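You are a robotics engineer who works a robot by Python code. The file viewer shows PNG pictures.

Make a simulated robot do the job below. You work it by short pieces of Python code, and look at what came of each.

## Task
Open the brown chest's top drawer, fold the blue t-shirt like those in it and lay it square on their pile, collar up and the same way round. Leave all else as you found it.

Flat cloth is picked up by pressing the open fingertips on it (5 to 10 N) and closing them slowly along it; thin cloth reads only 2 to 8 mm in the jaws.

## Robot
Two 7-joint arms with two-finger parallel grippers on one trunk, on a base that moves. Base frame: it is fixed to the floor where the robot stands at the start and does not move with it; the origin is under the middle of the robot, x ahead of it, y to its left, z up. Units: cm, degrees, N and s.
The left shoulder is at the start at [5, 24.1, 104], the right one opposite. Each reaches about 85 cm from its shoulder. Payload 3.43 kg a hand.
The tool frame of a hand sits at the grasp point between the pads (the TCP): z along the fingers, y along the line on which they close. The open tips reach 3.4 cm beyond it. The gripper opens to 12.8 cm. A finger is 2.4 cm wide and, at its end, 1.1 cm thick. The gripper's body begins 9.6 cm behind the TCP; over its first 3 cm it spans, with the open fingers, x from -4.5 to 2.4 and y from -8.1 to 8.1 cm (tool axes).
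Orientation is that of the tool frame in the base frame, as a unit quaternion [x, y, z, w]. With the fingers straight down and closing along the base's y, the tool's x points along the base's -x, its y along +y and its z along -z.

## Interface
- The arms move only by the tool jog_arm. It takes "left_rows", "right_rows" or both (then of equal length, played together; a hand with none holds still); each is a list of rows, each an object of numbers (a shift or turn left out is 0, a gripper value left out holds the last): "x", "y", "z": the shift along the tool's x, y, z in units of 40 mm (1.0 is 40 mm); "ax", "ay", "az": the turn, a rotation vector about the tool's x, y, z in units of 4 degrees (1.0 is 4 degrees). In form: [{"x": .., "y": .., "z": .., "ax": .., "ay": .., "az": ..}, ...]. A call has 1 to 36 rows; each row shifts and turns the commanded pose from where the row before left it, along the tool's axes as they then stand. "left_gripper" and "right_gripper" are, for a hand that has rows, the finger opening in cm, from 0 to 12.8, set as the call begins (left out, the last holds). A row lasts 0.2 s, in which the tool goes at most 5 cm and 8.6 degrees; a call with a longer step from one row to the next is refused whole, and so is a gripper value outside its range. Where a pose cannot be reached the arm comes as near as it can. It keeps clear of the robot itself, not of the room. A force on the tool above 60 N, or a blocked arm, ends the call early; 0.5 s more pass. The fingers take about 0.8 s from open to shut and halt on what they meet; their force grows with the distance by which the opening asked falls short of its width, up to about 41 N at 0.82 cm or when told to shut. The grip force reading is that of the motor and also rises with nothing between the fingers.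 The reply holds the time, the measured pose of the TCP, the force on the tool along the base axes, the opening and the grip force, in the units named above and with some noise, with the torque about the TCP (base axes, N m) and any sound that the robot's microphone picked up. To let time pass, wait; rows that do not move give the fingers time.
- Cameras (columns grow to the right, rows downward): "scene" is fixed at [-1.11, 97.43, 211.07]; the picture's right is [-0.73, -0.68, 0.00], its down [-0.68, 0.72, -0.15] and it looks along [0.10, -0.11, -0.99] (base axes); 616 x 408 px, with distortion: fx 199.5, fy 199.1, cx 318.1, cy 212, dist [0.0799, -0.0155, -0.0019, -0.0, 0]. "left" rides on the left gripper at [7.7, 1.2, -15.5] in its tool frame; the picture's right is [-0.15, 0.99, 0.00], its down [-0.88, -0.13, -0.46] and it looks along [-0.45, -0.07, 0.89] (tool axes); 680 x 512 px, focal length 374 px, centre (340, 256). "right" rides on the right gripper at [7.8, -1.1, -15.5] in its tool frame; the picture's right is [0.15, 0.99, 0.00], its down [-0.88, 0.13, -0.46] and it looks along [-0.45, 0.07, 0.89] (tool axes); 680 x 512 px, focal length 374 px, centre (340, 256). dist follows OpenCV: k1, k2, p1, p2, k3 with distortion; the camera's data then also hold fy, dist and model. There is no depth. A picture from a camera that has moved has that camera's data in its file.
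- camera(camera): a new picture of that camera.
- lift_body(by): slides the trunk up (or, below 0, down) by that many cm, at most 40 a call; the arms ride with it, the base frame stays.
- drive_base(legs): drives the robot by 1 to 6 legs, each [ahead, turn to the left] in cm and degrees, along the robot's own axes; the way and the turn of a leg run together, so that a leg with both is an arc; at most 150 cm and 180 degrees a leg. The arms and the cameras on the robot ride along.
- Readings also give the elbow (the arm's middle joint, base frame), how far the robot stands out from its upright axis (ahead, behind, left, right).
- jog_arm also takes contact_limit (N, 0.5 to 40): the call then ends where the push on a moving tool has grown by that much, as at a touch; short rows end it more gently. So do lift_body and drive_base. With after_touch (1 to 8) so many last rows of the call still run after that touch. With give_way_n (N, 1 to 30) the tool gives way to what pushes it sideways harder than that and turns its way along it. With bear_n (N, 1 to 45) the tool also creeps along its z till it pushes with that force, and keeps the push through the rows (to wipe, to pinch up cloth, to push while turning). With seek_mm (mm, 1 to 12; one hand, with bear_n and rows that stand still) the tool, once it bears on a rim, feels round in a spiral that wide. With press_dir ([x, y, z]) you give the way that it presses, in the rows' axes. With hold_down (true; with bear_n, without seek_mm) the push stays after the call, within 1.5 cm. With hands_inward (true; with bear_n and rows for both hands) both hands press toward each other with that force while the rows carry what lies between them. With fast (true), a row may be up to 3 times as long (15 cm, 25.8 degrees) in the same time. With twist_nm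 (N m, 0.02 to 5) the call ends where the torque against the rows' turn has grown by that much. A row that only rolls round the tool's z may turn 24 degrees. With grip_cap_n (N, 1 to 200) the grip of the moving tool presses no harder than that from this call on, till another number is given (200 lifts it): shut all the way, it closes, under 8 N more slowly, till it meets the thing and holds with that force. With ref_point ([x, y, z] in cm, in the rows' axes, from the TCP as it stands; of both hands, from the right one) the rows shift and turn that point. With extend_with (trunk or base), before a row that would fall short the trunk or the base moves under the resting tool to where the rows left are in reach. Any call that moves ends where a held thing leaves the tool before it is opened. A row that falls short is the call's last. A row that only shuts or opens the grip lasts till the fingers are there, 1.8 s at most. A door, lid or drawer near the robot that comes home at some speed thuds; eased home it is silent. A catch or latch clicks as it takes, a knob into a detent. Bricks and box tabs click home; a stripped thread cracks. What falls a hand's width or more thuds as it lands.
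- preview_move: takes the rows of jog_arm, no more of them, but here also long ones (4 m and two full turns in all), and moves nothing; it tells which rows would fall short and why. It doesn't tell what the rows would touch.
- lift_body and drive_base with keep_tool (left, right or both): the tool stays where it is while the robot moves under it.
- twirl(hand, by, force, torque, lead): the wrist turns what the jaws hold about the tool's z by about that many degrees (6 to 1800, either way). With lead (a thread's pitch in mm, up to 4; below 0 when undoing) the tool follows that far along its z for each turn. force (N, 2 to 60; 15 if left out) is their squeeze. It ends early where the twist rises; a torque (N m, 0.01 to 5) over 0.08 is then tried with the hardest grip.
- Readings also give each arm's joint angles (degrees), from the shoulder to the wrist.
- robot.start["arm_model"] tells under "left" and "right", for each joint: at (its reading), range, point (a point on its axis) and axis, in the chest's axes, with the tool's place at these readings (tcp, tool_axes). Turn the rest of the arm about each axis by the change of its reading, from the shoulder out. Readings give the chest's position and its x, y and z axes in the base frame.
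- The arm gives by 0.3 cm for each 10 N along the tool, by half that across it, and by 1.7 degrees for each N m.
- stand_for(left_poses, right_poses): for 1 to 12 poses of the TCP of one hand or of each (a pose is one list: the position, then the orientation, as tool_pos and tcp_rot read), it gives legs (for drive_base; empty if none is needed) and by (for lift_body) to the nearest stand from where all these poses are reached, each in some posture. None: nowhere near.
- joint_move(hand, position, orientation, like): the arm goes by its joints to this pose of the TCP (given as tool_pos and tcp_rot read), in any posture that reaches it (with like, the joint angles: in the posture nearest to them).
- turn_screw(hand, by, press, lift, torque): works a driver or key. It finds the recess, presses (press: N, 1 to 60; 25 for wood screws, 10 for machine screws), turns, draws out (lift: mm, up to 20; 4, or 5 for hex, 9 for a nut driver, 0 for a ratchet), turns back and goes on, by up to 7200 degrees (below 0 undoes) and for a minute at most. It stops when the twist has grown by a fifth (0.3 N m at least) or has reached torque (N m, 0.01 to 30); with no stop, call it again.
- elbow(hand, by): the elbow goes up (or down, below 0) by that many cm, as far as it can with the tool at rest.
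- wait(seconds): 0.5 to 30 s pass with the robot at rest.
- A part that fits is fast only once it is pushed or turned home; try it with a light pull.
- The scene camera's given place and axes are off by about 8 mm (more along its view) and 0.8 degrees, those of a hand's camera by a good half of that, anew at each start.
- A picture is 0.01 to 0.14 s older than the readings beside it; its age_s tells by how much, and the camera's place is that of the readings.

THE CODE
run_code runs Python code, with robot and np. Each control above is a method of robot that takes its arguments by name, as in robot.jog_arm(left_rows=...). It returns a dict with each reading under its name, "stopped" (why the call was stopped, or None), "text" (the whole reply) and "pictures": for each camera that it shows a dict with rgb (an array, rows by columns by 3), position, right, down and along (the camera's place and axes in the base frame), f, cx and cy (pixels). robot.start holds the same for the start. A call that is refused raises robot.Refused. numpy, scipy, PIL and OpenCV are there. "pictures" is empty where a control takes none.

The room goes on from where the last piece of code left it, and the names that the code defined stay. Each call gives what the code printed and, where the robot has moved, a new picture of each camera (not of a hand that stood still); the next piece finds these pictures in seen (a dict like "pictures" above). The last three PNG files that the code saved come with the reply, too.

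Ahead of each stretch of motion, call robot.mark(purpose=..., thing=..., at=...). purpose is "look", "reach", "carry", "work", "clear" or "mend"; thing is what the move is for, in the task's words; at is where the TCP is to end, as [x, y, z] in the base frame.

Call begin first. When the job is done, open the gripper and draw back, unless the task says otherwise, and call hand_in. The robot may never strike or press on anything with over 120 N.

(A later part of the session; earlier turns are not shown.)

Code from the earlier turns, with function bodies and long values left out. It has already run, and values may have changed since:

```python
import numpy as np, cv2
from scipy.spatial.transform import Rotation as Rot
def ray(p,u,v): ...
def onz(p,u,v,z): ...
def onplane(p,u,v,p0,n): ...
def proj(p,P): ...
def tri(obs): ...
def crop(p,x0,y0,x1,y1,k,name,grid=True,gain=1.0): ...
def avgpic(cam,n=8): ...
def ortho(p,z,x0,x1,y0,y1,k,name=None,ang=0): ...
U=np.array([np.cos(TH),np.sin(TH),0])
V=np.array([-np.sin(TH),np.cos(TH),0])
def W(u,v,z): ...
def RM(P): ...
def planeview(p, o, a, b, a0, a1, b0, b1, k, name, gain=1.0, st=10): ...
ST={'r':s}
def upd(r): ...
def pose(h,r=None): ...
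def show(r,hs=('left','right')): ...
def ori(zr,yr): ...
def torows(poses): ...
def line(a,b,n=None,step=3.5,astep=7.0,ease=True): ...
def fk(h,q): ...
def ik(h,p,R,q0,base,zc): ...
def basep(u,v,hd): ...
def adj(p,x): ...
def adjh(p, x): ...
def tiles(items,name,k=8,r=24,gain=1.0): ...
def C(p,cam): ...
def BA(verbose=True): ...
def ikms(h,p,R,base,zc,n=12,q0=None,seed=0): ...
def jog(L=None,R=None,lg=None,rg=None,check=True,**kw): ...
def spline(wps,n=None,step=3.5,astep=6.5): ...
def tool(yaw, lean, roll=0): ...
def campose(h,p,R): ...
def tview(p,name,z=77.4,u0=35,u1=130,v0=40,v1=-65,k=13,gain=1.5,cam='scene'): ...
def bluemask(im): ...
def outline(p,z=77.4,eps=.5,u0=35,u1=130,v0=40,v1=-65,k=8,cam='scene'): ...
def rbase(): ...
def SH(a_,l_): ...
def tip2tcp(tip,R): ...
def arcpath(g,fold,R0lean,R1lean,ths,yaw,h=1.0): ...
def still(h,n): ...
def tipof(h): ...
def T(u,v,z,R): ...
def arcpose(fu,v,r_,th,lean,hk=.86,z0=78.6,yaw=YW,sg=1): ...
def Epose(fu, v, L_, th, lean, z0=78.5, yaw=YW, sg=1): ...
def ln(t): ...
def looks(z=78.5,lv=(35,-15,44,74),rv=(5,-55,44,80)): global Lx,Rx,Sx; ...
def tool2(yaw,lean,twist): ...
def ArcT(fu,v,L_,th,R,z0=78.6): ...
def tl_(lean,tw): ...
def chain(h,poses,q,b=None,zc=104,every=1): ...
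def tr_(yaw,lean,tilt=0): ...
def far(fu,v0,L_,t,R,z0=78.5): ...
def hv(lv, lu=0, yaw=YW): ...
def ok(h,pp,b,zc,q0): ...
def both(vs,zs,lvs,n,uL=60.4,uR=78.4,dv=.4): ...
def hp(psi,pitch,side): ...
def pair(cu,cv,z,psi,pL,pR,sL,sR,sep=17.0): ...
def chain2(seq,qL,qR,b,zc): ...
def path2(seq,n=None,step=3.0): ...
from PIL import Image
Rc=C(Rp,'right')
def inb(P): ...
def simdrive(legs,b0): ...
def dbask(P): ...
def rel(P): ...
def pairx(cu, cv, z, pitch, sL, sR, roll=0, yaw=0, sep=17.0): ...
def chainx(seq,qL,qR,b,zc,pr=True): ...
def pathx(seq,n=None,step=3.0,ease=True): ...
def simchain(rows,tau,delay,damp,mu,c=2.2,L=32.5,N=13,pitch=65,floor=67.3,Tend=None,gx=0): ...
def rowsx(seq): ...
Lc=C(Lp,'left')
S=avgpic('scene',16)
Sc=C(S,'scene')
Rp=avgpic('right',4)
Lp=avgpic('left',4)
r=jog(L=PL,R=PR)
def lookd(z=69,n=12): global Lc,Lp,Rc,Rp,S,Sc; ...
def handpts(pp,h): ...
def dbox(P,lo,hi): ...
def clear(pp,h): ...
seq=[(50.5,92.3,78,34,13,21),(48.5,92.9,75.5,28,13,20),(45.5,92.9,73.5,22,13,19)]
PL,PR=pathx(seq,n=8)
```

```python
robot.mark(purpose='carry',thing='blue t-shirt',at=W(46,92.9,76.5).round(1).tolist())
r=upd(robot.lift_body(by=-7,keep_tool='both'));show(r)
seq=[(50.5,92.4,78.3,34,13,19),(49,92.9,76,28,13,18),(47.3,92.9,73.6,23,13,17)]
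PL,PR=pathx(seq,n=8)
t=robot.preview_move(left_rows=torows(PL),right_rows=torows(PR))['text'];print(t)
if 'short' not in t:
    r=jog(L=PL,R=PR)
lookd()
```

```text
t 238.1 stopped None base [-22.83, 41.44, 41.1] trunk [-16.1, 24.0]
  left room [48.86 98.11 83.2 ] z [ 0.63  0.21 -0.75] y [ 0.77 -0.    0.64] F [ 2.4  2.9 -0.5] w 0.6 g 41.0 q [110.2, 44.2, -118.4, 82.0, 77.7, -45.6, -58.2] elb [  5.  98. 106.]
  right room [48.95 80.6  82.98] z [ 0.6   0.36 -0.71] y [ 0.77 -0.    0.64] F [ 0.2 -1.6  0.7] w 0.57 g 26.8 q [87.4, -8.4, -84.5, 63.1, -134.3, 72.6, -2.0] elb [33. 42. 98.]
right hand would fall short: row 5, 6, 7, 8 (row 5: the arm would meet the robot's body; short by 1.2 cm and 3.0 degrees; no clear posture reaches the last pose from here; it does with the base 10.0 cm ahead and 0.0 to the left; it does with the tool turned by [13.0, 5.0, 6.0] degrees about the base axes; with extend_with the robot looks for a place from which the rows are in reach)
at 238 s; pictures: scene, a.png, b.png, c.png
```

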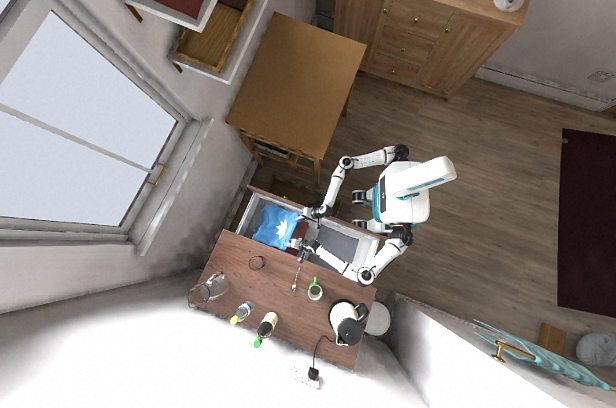

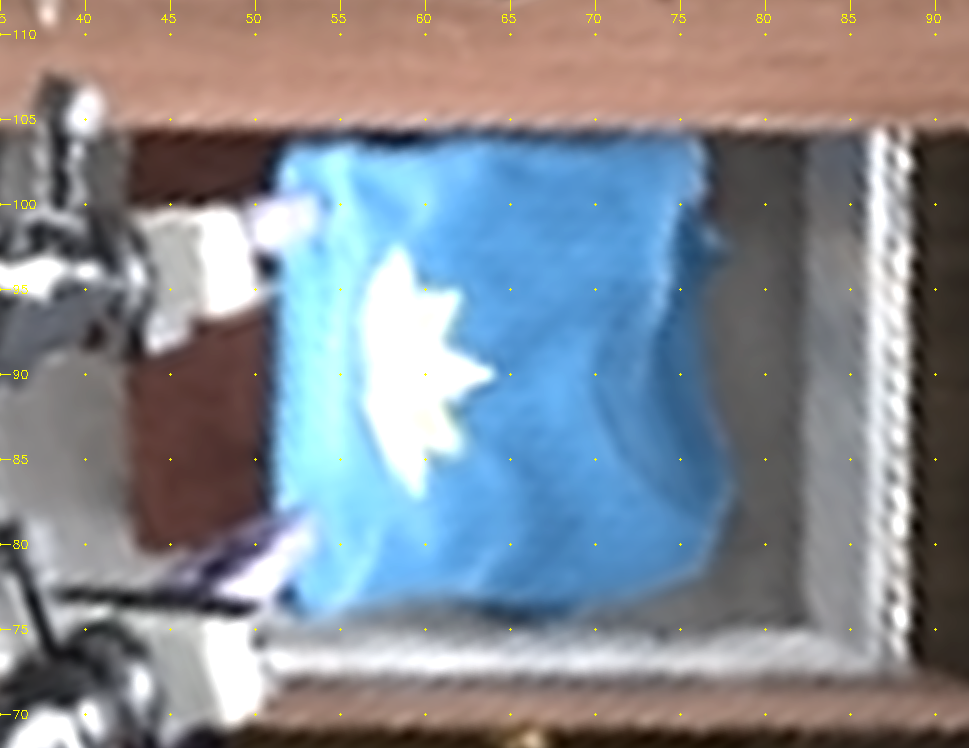

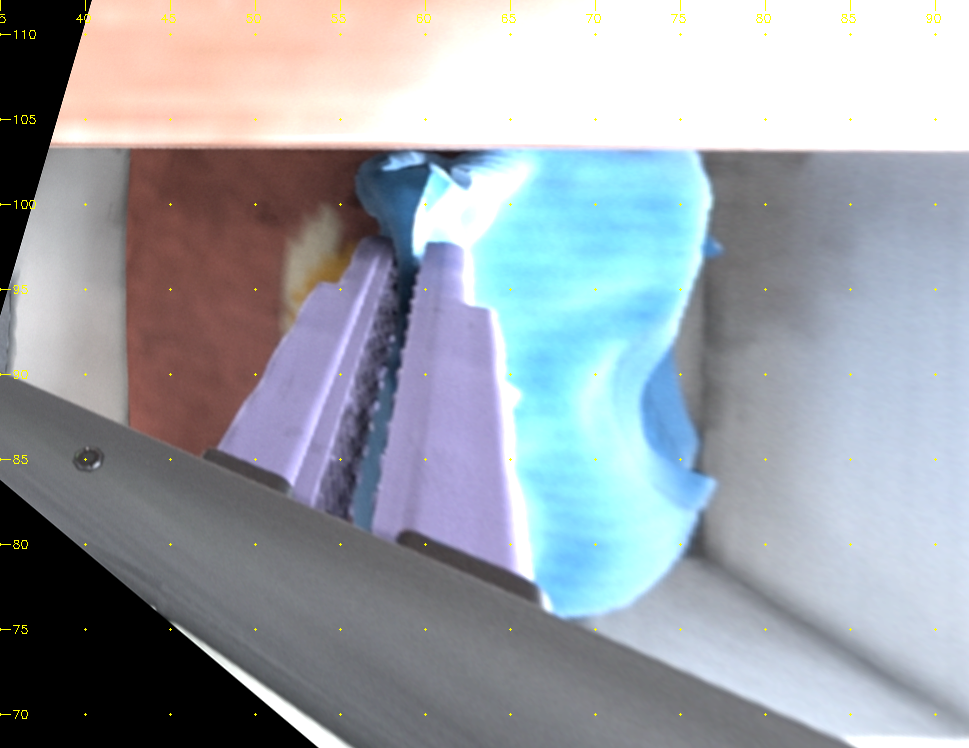

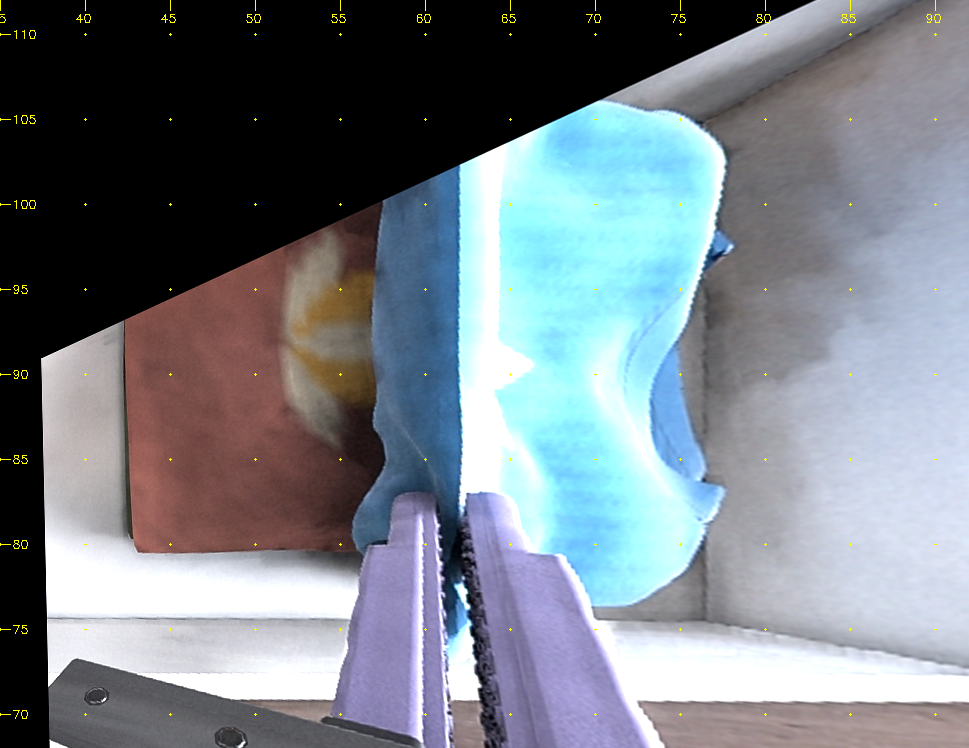

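```python
def rp(u,v,z,pitch,side,yaw=0): return T(u,v,z,Rot.from_euler('z',yaw,degrees=True)*hp(-90,pitch,side))
for pitch,side,yaw in ((23,17,0),(23,21,0),(23,25,0),(12,19,0),(12,23,0),(35,20,0),(35,24,0),(23,17,15),(23,14,25),(30,14,20),(30,10,30),(15,20,15)):
    e=rp(46.3,84.4,72,pitch,side,yaw);P=line(pose('right'),e,n=8)
    t=robot.preview_move(right_rows=torows(P))['text']
    print(pitch,side,yaw,clear(e,'right')['body'],t[:130])
```

```text
23 17 0 [20.2, 1.6, 25.9] right hand would fall short: row 7, 8 (row 7: the arm would meet the robot's body; short by 1.2 cm and 2.0 degrees; no clear postu
23 21 0 [21.1, 0.6, 26.8] every row is in reach
23 25 0 [21.9, 0.0, 27.7] every row is in reach
12 19 0 [20.5, 1.5, 25.8] right hand would fall short: row 6, 7, 8 (row 6: the arm would meet the robot's body; short by 0.3 cm and 1.0 degrees; no clear po
12 23 0 [21.4, 0.4, 26.7] every row is in reach
35 20 0 [20.9, 0.0, 27.0] every row is in reach
35 24 0 [21.8, 0.0, 27.9] every row is in reach
23 17 15 [19.1, 0.0, 26.7] every row is in reach
23 14 25 [17.7, 0.0, 25.3] every row is in reach
30 14 20 [18.8, 0.0, 25.5] every row is in reach
30 10 30 [17.7, 0.0, 24.2] every row is in reach
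15 20 15 [19.1, 0.0, 27.8] right hand would fall short: row 8 (row 8: the arm would meet the robot's body; short by 0.3 cm and 1.0 degrees; no clear posture
at 238 s; pictures: scene
```

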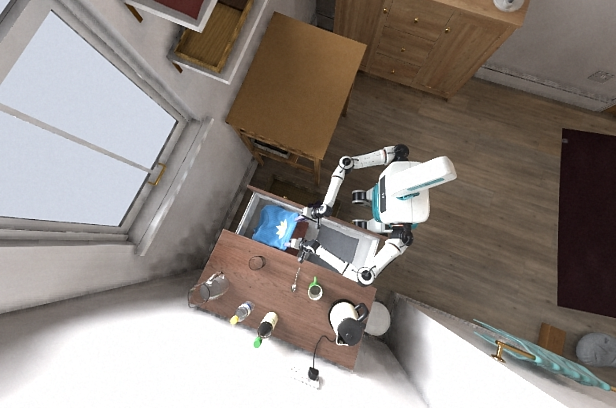

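```python
seq=[(50.5,92.3,78.5,35,13,22),(49,92.9,76,29,13,21.5),(47.3,92.9,73.6,24,13,21)]
PL,PR=pathx(seq,n=8)
robot.mark(purpose='carry',thing='blue t-shirt',at=((PL[-1][0]+PR[-1][0])/2).round(1).tolist())
t=robot.preview_move(left_rows=torows(PL),right_rows=torows(PR))['text'];print(t)
if 'short' not in t:
    r=jog(L=PL,R=PR,contact_limit=8)
lookd()
```

```text
every row is in reach
t 241.7 stopped None base [-22.83, 41.44, 41.1] trunk [-16.1, 24.0]
  left room [ 45.97 100.64  76.46] z [ 0.4   0.22 -0.89] y [0.91 0.   0.41] F [0.9 1.9 0.6] w 0.6 g 41.4 q [104.1, 40.1, -118.2, 71.5, 87.3, -55.1, -71.7] elb [  7.  97. 104.]
  right room [46.13 83.18 76.39] z [ 0.38  0.36 -0.85] y [ 0.91 -0.    0.41] F [-0.6 -0.4  0.4] w 0.55 g 26.6 q [81.9, -15.8, -80.3, 47.0, -124.0, 68.6, -10.0] elb [31. 45. 95.]
at 242 s; pictures: scene, right, left, a.png, b.png, c.png
```

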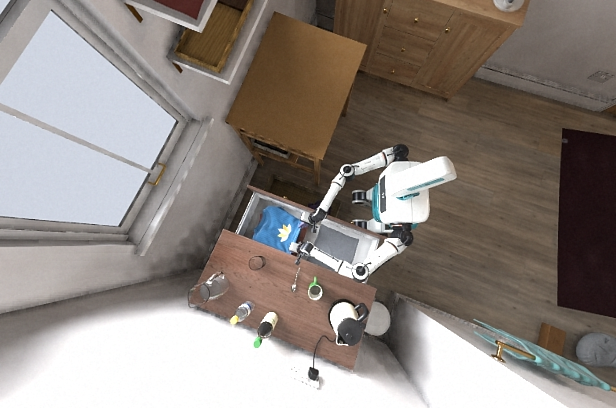

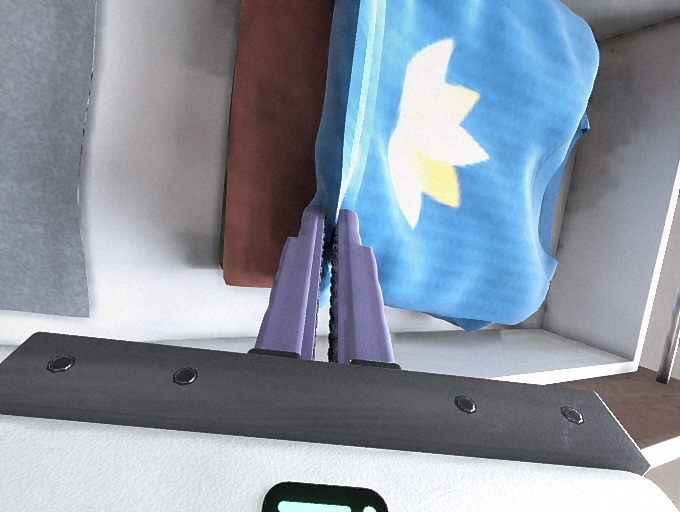

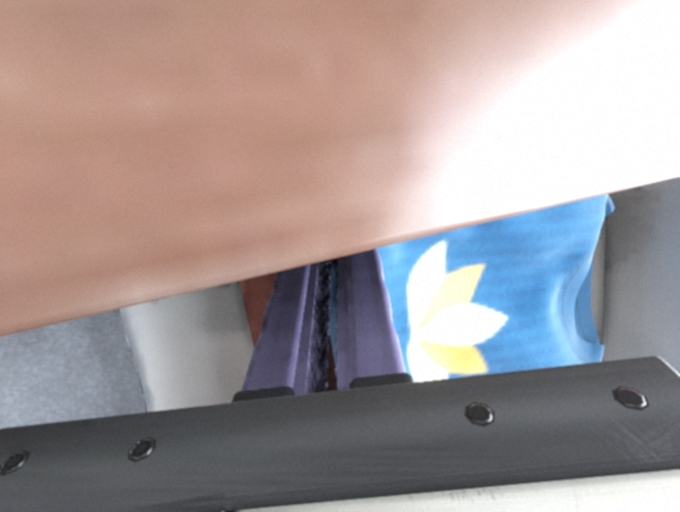

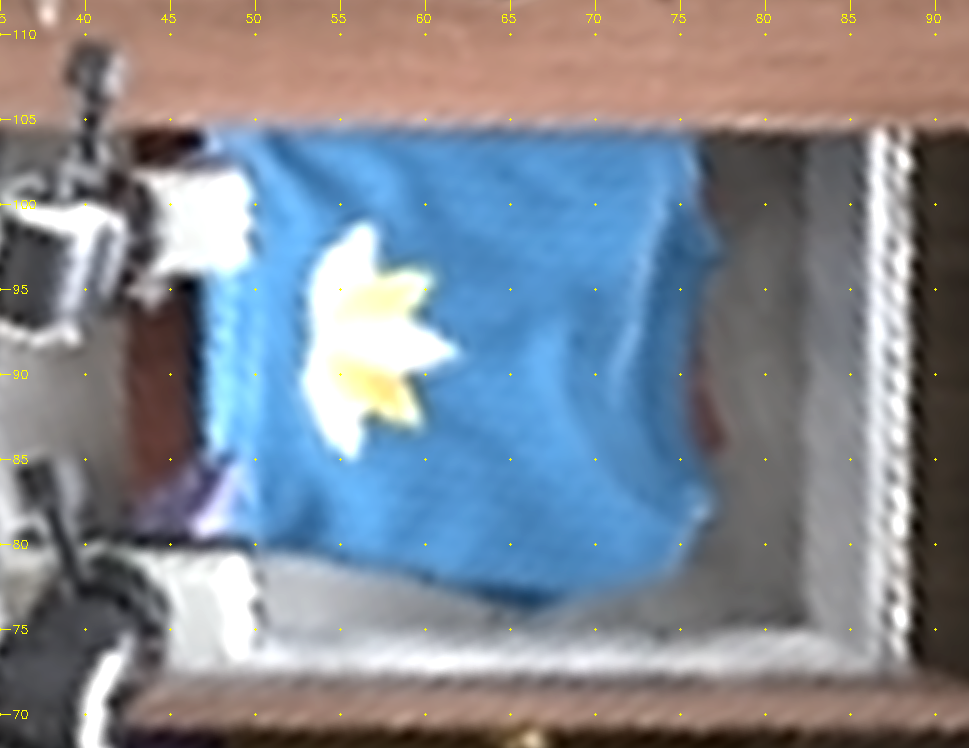

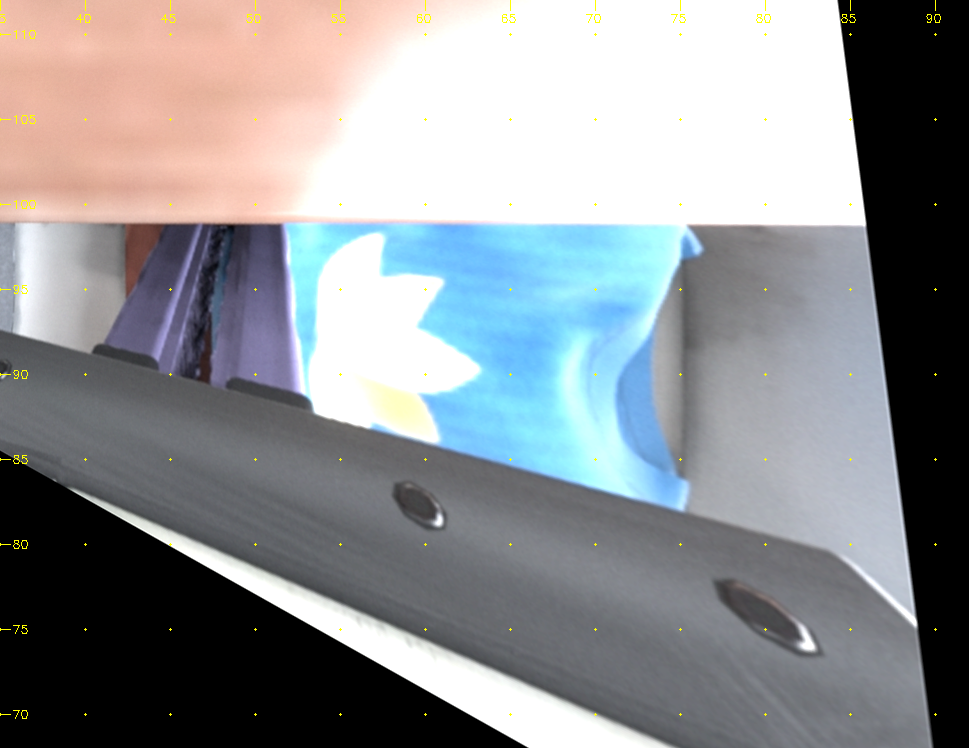

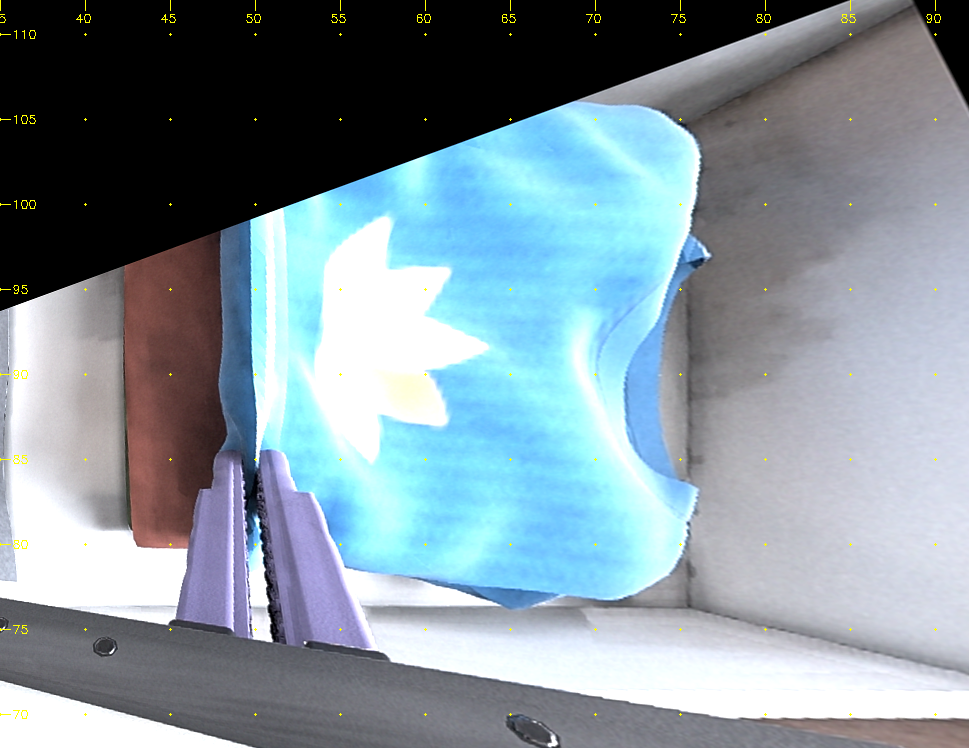

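```python
Rp=avgpic('right',4);Rc=C(Rp,'right');Lp=avgpic('left',4);Lc=C(Lp,'left')
crop(Rp,300,0,640,360,3,'a.png',gain=0.9);crop(Lp,370,170,640,390,3,'b.png',gain=0.9);crop(S,245,195,310,260,14,'c.png',gain=1.3)
print(RM(Rc['position']),RM(Lc['position']))
for nm,a,b in (('lotus tip',(489,159),(508,315)),('collar near',(557,263),(604,346)),('collar far',(589,126),(614,208)),('petal L',(452,39),(445,240)),('petal yl',(478,92),(485,264))):
    X,e=tri([(Rc,*a),(Lc,*b)]);print(nm,RM(X).round(1),e)
```

```text
[38.28937625 85.20031184 92.49125196] [ 40.67133608 104.85810416  91.57423976]
lotus tip [62.3 91.1 70.2] [0.16, 0.16]
collar near [76.1 83.2 68.8] [0.14, 0.14]
collar far [76.9 97.2 68.7] [0.11, 0.11]
petal L [56.7 98.6 70.2] [0.09, 0.09]
petal yl [60.3 95.9 69.9] [0.05, 0.05]
at 242 s; pictures: a.png, b.png, c.png
```

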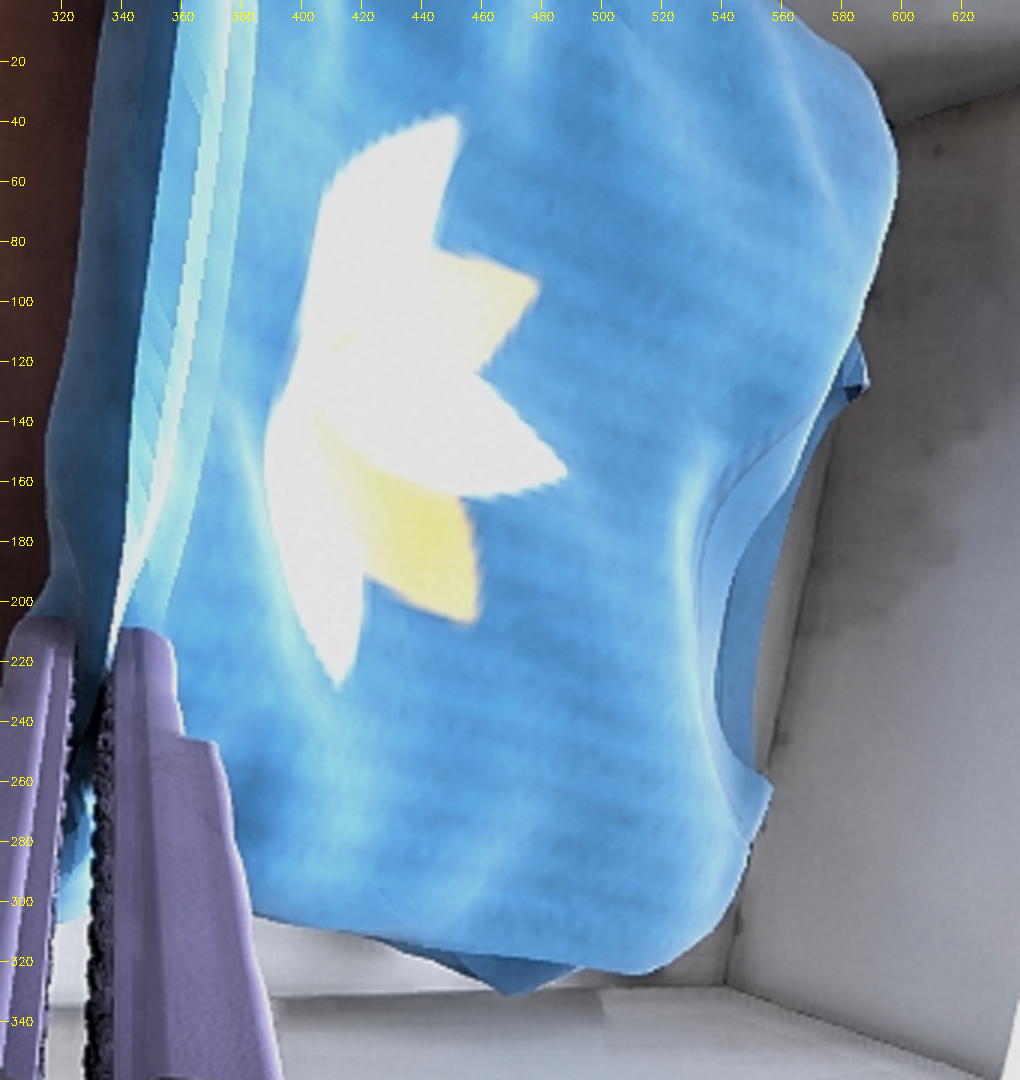

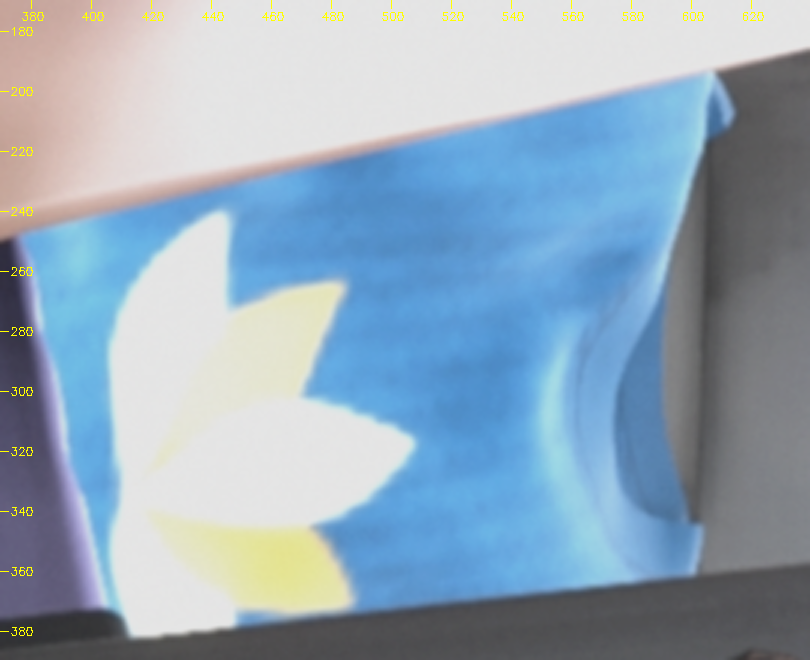

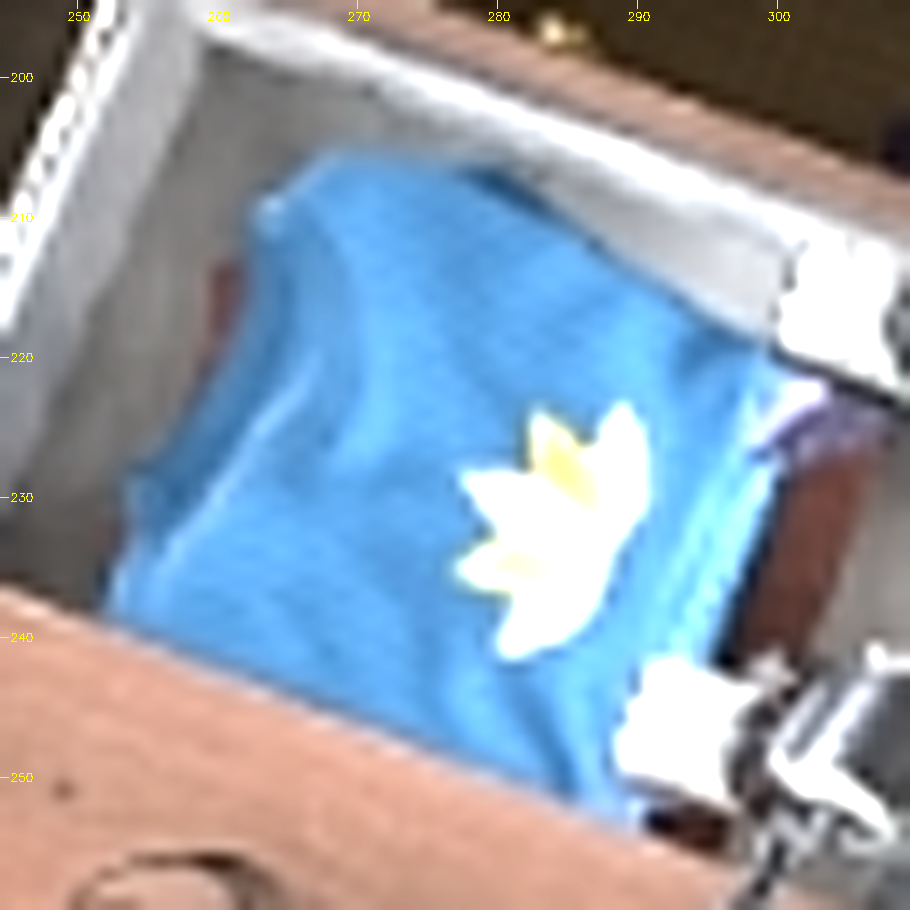

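```python
ims=[]
for nm in ('Sd','Se','Sx'):
    ims.append(planeview(C(globals()[nm],'scene'),W(0,0,79.5),V,U,35,-45,45,90,9,None,gain=1.7))
Image.fromarray(np.vstack(ims)).save('a.png')
ims=[]
for nm,cam in (('Le','left'),('Re','right'),('Ld','left'),('Rd','right'),('Lx','left'),('Rx','right')):
    ims.append(cv2.resize(globals()[nm]['rgb'],None,fx=.7,fy=.7))
Image.fromarray(np.vstack([np.hstack(ims[i:i+2]) for i in (0,2,4)])).save('b.png')
X,e=tri([(Rc,470,331),(Sc,278.5,206.5)]);print(RM(X).round(1),e)
for z in (64,65,66,67,68): print(z,RM(onz(Rc,470,331,z)).round(1),RM(onz(Sc,278.5,206.5,z)).round(1))
```

```text
[67.7 75.8 67. ] [0.41, 0.41]
64 [71.  74.3 64. ] [68.5 75.9 64. ]
65 [69.8 74.7 65. ] [68.3 76.  65. ]
66 [68.7 75.1 66. ] [68.  76.1 66. ]
67 [67.5 75.5 67. ] [67.8 76.2 67. ]
68 [66.4 75.8 68. ] [67.5 76.3 68. ]
at 242 s; pictures: a.png, b.png
```

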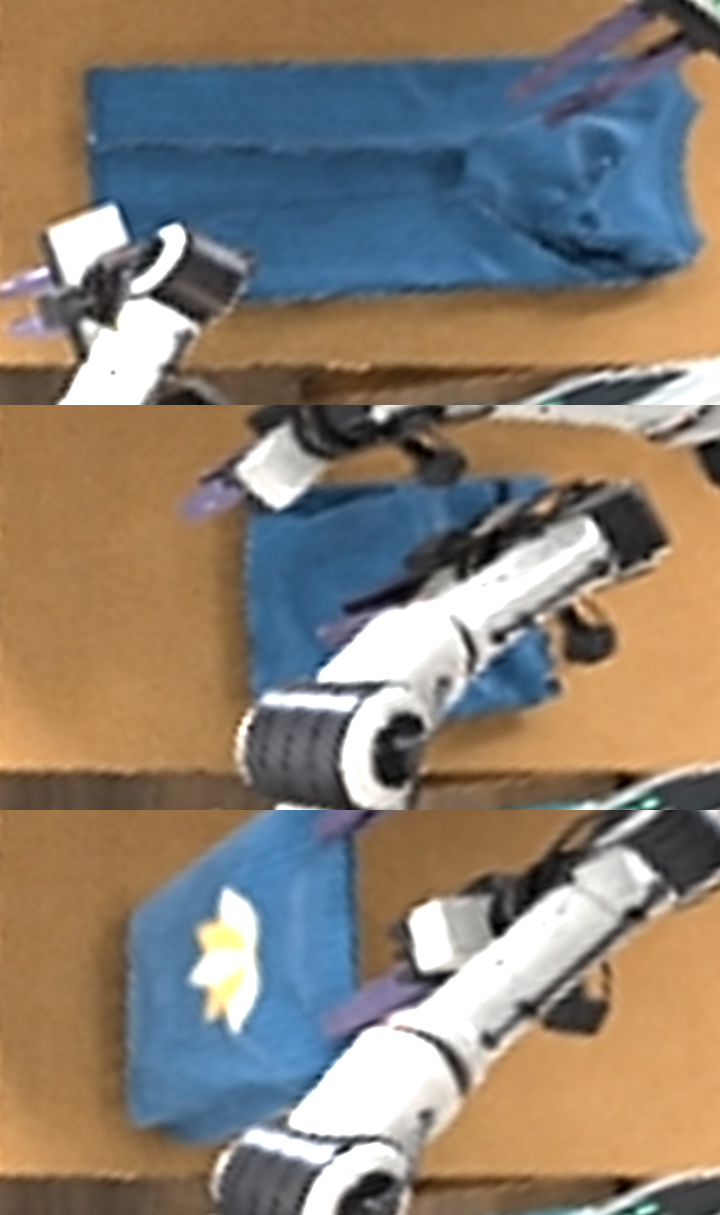

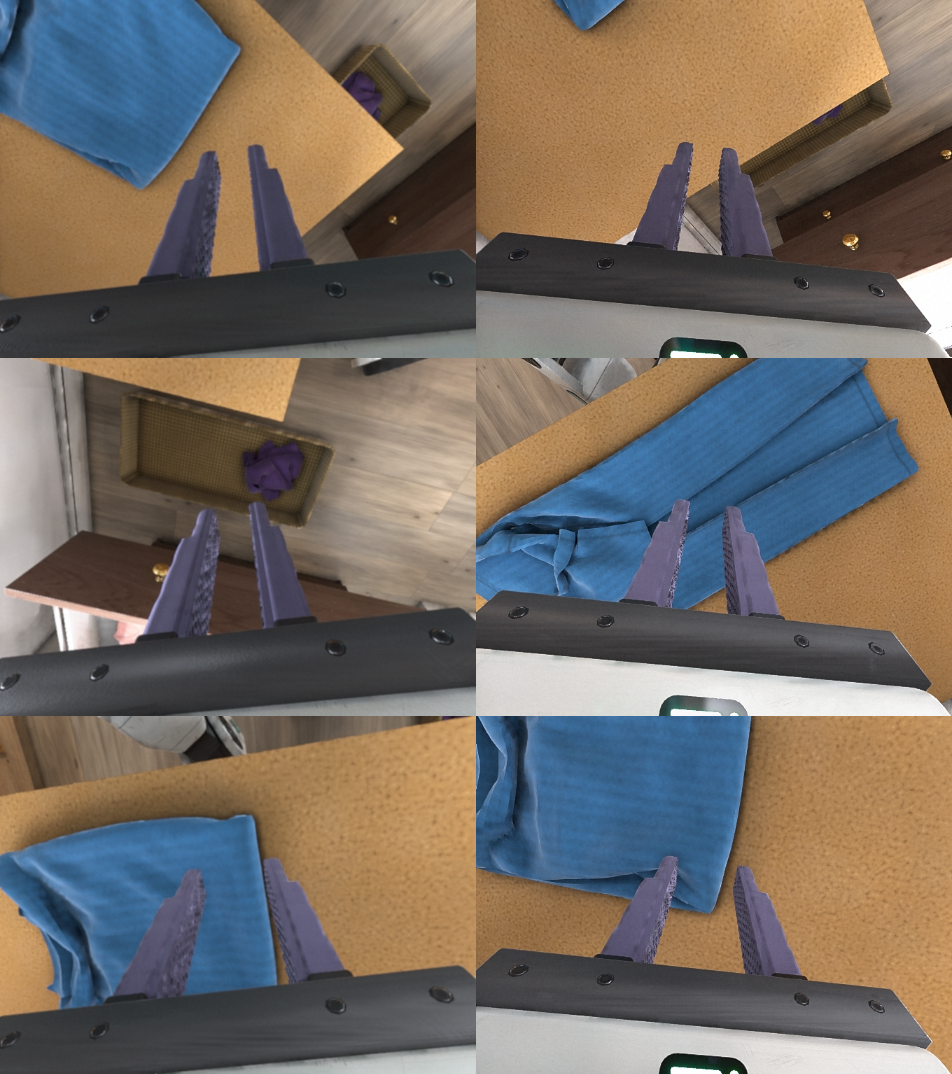

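```python
seq=[(46.0,92.7,71.2,22,13,21.5)]
PL,PR=pathx(seq,n=3)
print(clear(PL[-1],'left'),clear(PR[-1],'right'))
t=robot.preview_move(left_rows=torows(PL),right_rows=torows(PR))['text'];print(t)
seq2=seq+[(42.5,92.4,71.0,18,13,22),(40.5,91.5,75,18,13,23),(41,88,86,25,13,24)]
P2L,P2R=pathx(seq2,n=14);print(robot.preview_move(left_rows=torows(P2L),right_rows=torows(P2R))['text'])
if 'short' not in t:
    robot.mark(purpose='carry',thing='blue t-shirt',at=((PL[-1][0]+PR[-1][0])/2).round(1).tolist())
    r=jog(L=PL,R=PR,contact_limit=7)
lookd(70)
```

```text
{'cam': [2.3, 29.8, 1.3], 'body': [3.0, 18.7, 10.0], 'fing': [3.5, 23.4, 9.0]} {'cam': [16.0, 10.6, 20.8], 'body': [21.3, 0.3, 27.2], 'fing': [20.5, 4.6, 26.6]}
every row is in reach
every row is in reach
t 243.4 stopped None base [-22.83, 41.44, 41.1] trunk [-16.1, 24.0]
  left room [ 44.73 100.45  74.39] z [ 0.36  0.23 -0.9 ] y [ 0.93 -0.    0.37] F [0.7 1.8 0.6] w 0.6 g 40.9 q [104.1, 40.1, -120.9, 72.8, 87.9, -54.6, -71.0] elb [  7.  97. 104.]
  right room [44.76 82.94 74.21] z [ 0.35  0.37 -0.86] y [0.93 0.   0.37] F [ 0.6 -0.8  1.1] w 0.55 g 26.4 q [79.6, -14.5, -80.8, 49.8, -123.8, 68.1, -8.6] elb [31. 45. 94.]
at 243 s; pictures: scene, right, left, a.png, b.png, c.png
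```

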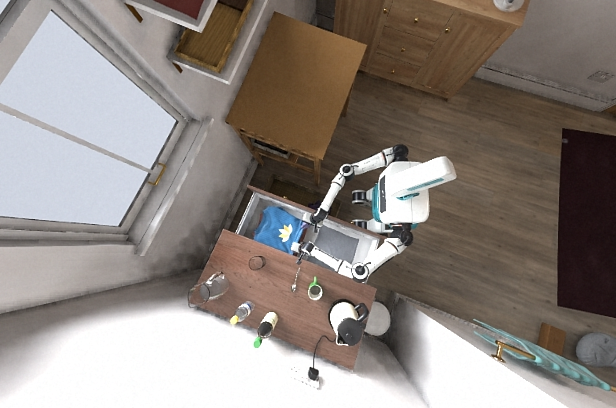

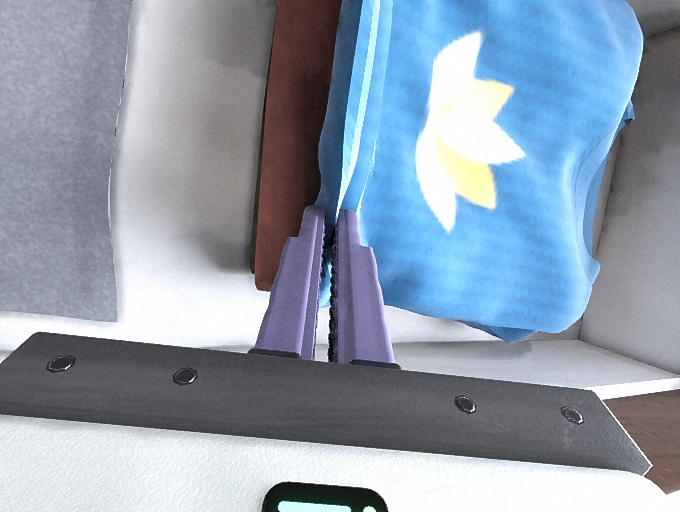

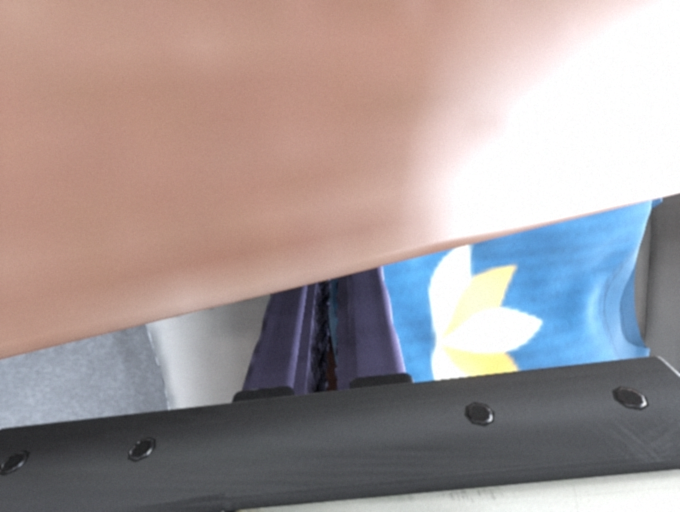

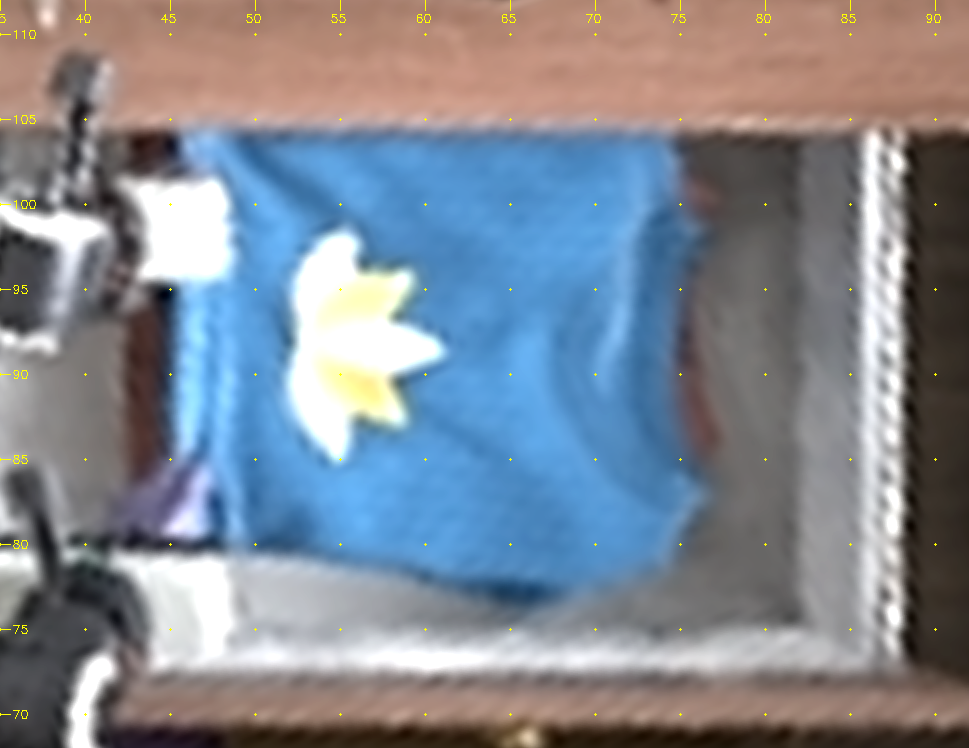

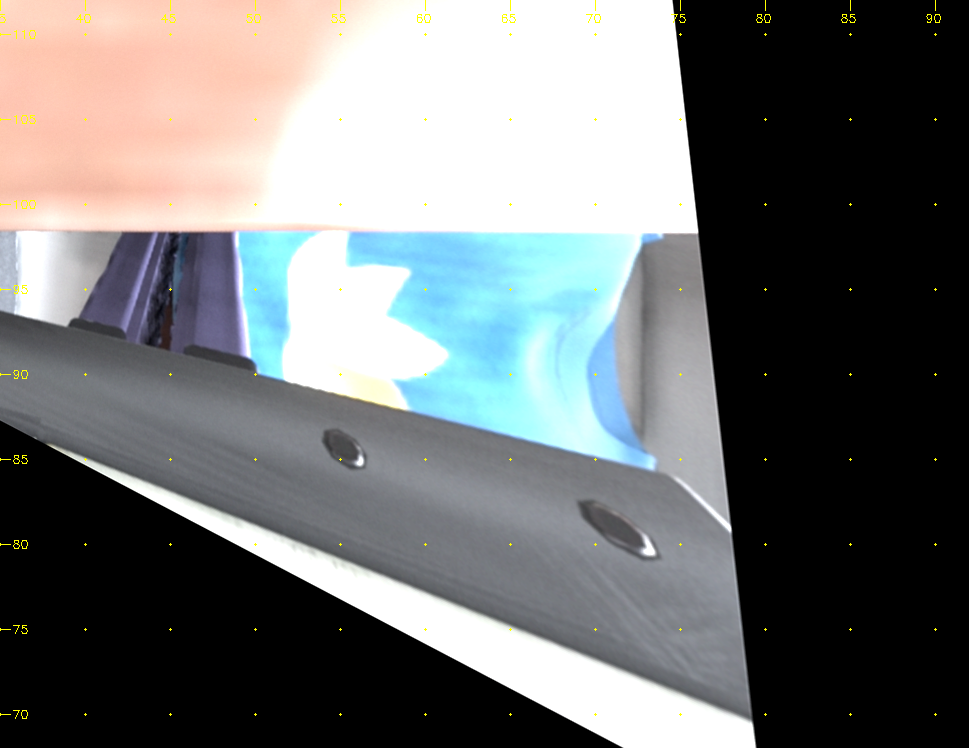

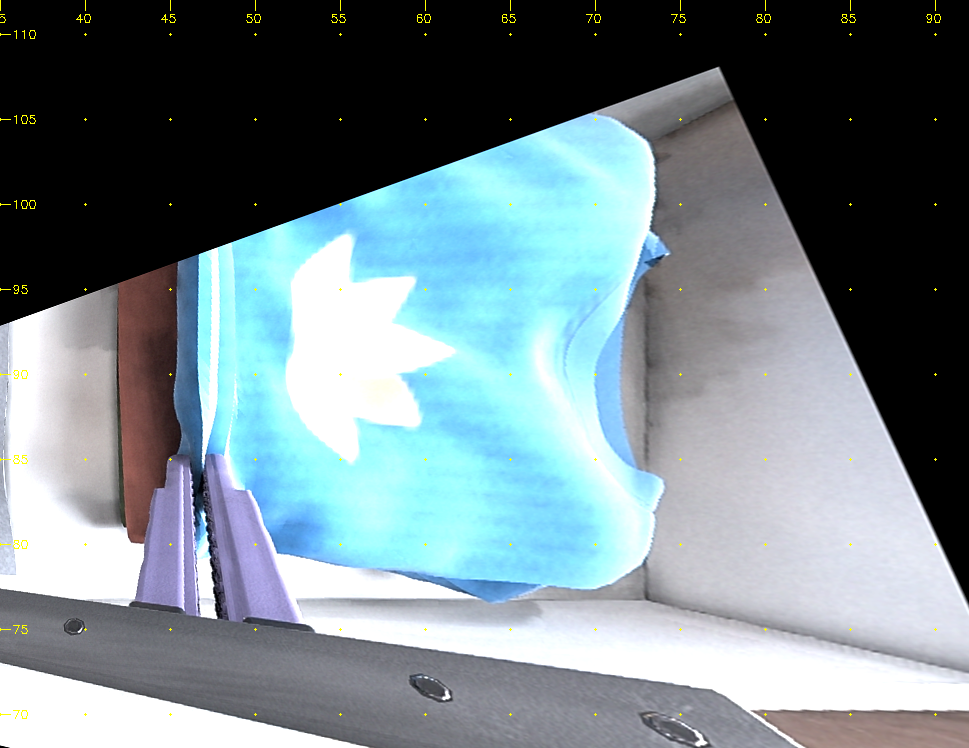

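```python
seq2=[(42.3,92.5,71.0,18,13,22),(40.0,91.8,73.5,18,13,23),(40,89.5,80,22,13,24),(42,88,87,28,13,24)]
P2L,P2R=pathx(seq2,n=13)
P2L=[P2L[0]]*3+P2L;P2R=[P2R[0]]*3+P2R
print([min(min(v) for v in clear(p,'left').values()) for p in P2L]);print([min(min(v) for v in clear(p,'right').values()) for p in P2R])
robot.mark(purpose='clear',thing='blue t-shirt',at=((P2L[-1][0]+P2R[-1][0])/2).round(1).tolist())
r=jog(L=P2L,R=P2R,lg=3.0,rg=3.0,grip_cap_n=200,contact_limit=10)
lookd(70)
```

```text
[1.4, 1.4, 1.4, 1.4, 1.4, 1.4, 1.8, 3.0, 3.4, 3.9, 4.2, 4.4, 4.2, 4.5, 4.9, 5.3, 5.6]
[0.2, 0.2, 0.2, 0.2, 0.2, 0.2, 0.0, 0.0, 0.2, 0.0, 1.1, 2.8, 4.3, 5.2, 5.5, 5.9, 6.2]
t 253.5 stopped None base [-22.83, 41.44, 41.1] trunk [-16.1, 24.0]
  left room [40.38 95.69 89.86] z [ 0.46  0.23 -0.86] y [0.88 0.   0.47] F [0.7 3.  0.3] w 2.99 g 0.0 q [123.9, 49.0, -117.2, 93.4, 88.1, -67.7, -62.3] elb [  1.  99. 110.]
  right room [40.49 78.1  89.79] z [ 0.43  0.4  -0.81] y [ 0.88 -0.    0.47] F [-0.8 -1.1  2.3] w 2.94 g 0.1 q [91.9, -3.8, -73.6, 78.6, -121.7, 86.0, 2.7] elb [ 34.  40. 100.]
at 254 s; pictures: scene, right, left, a.png, b.png, c.png
```

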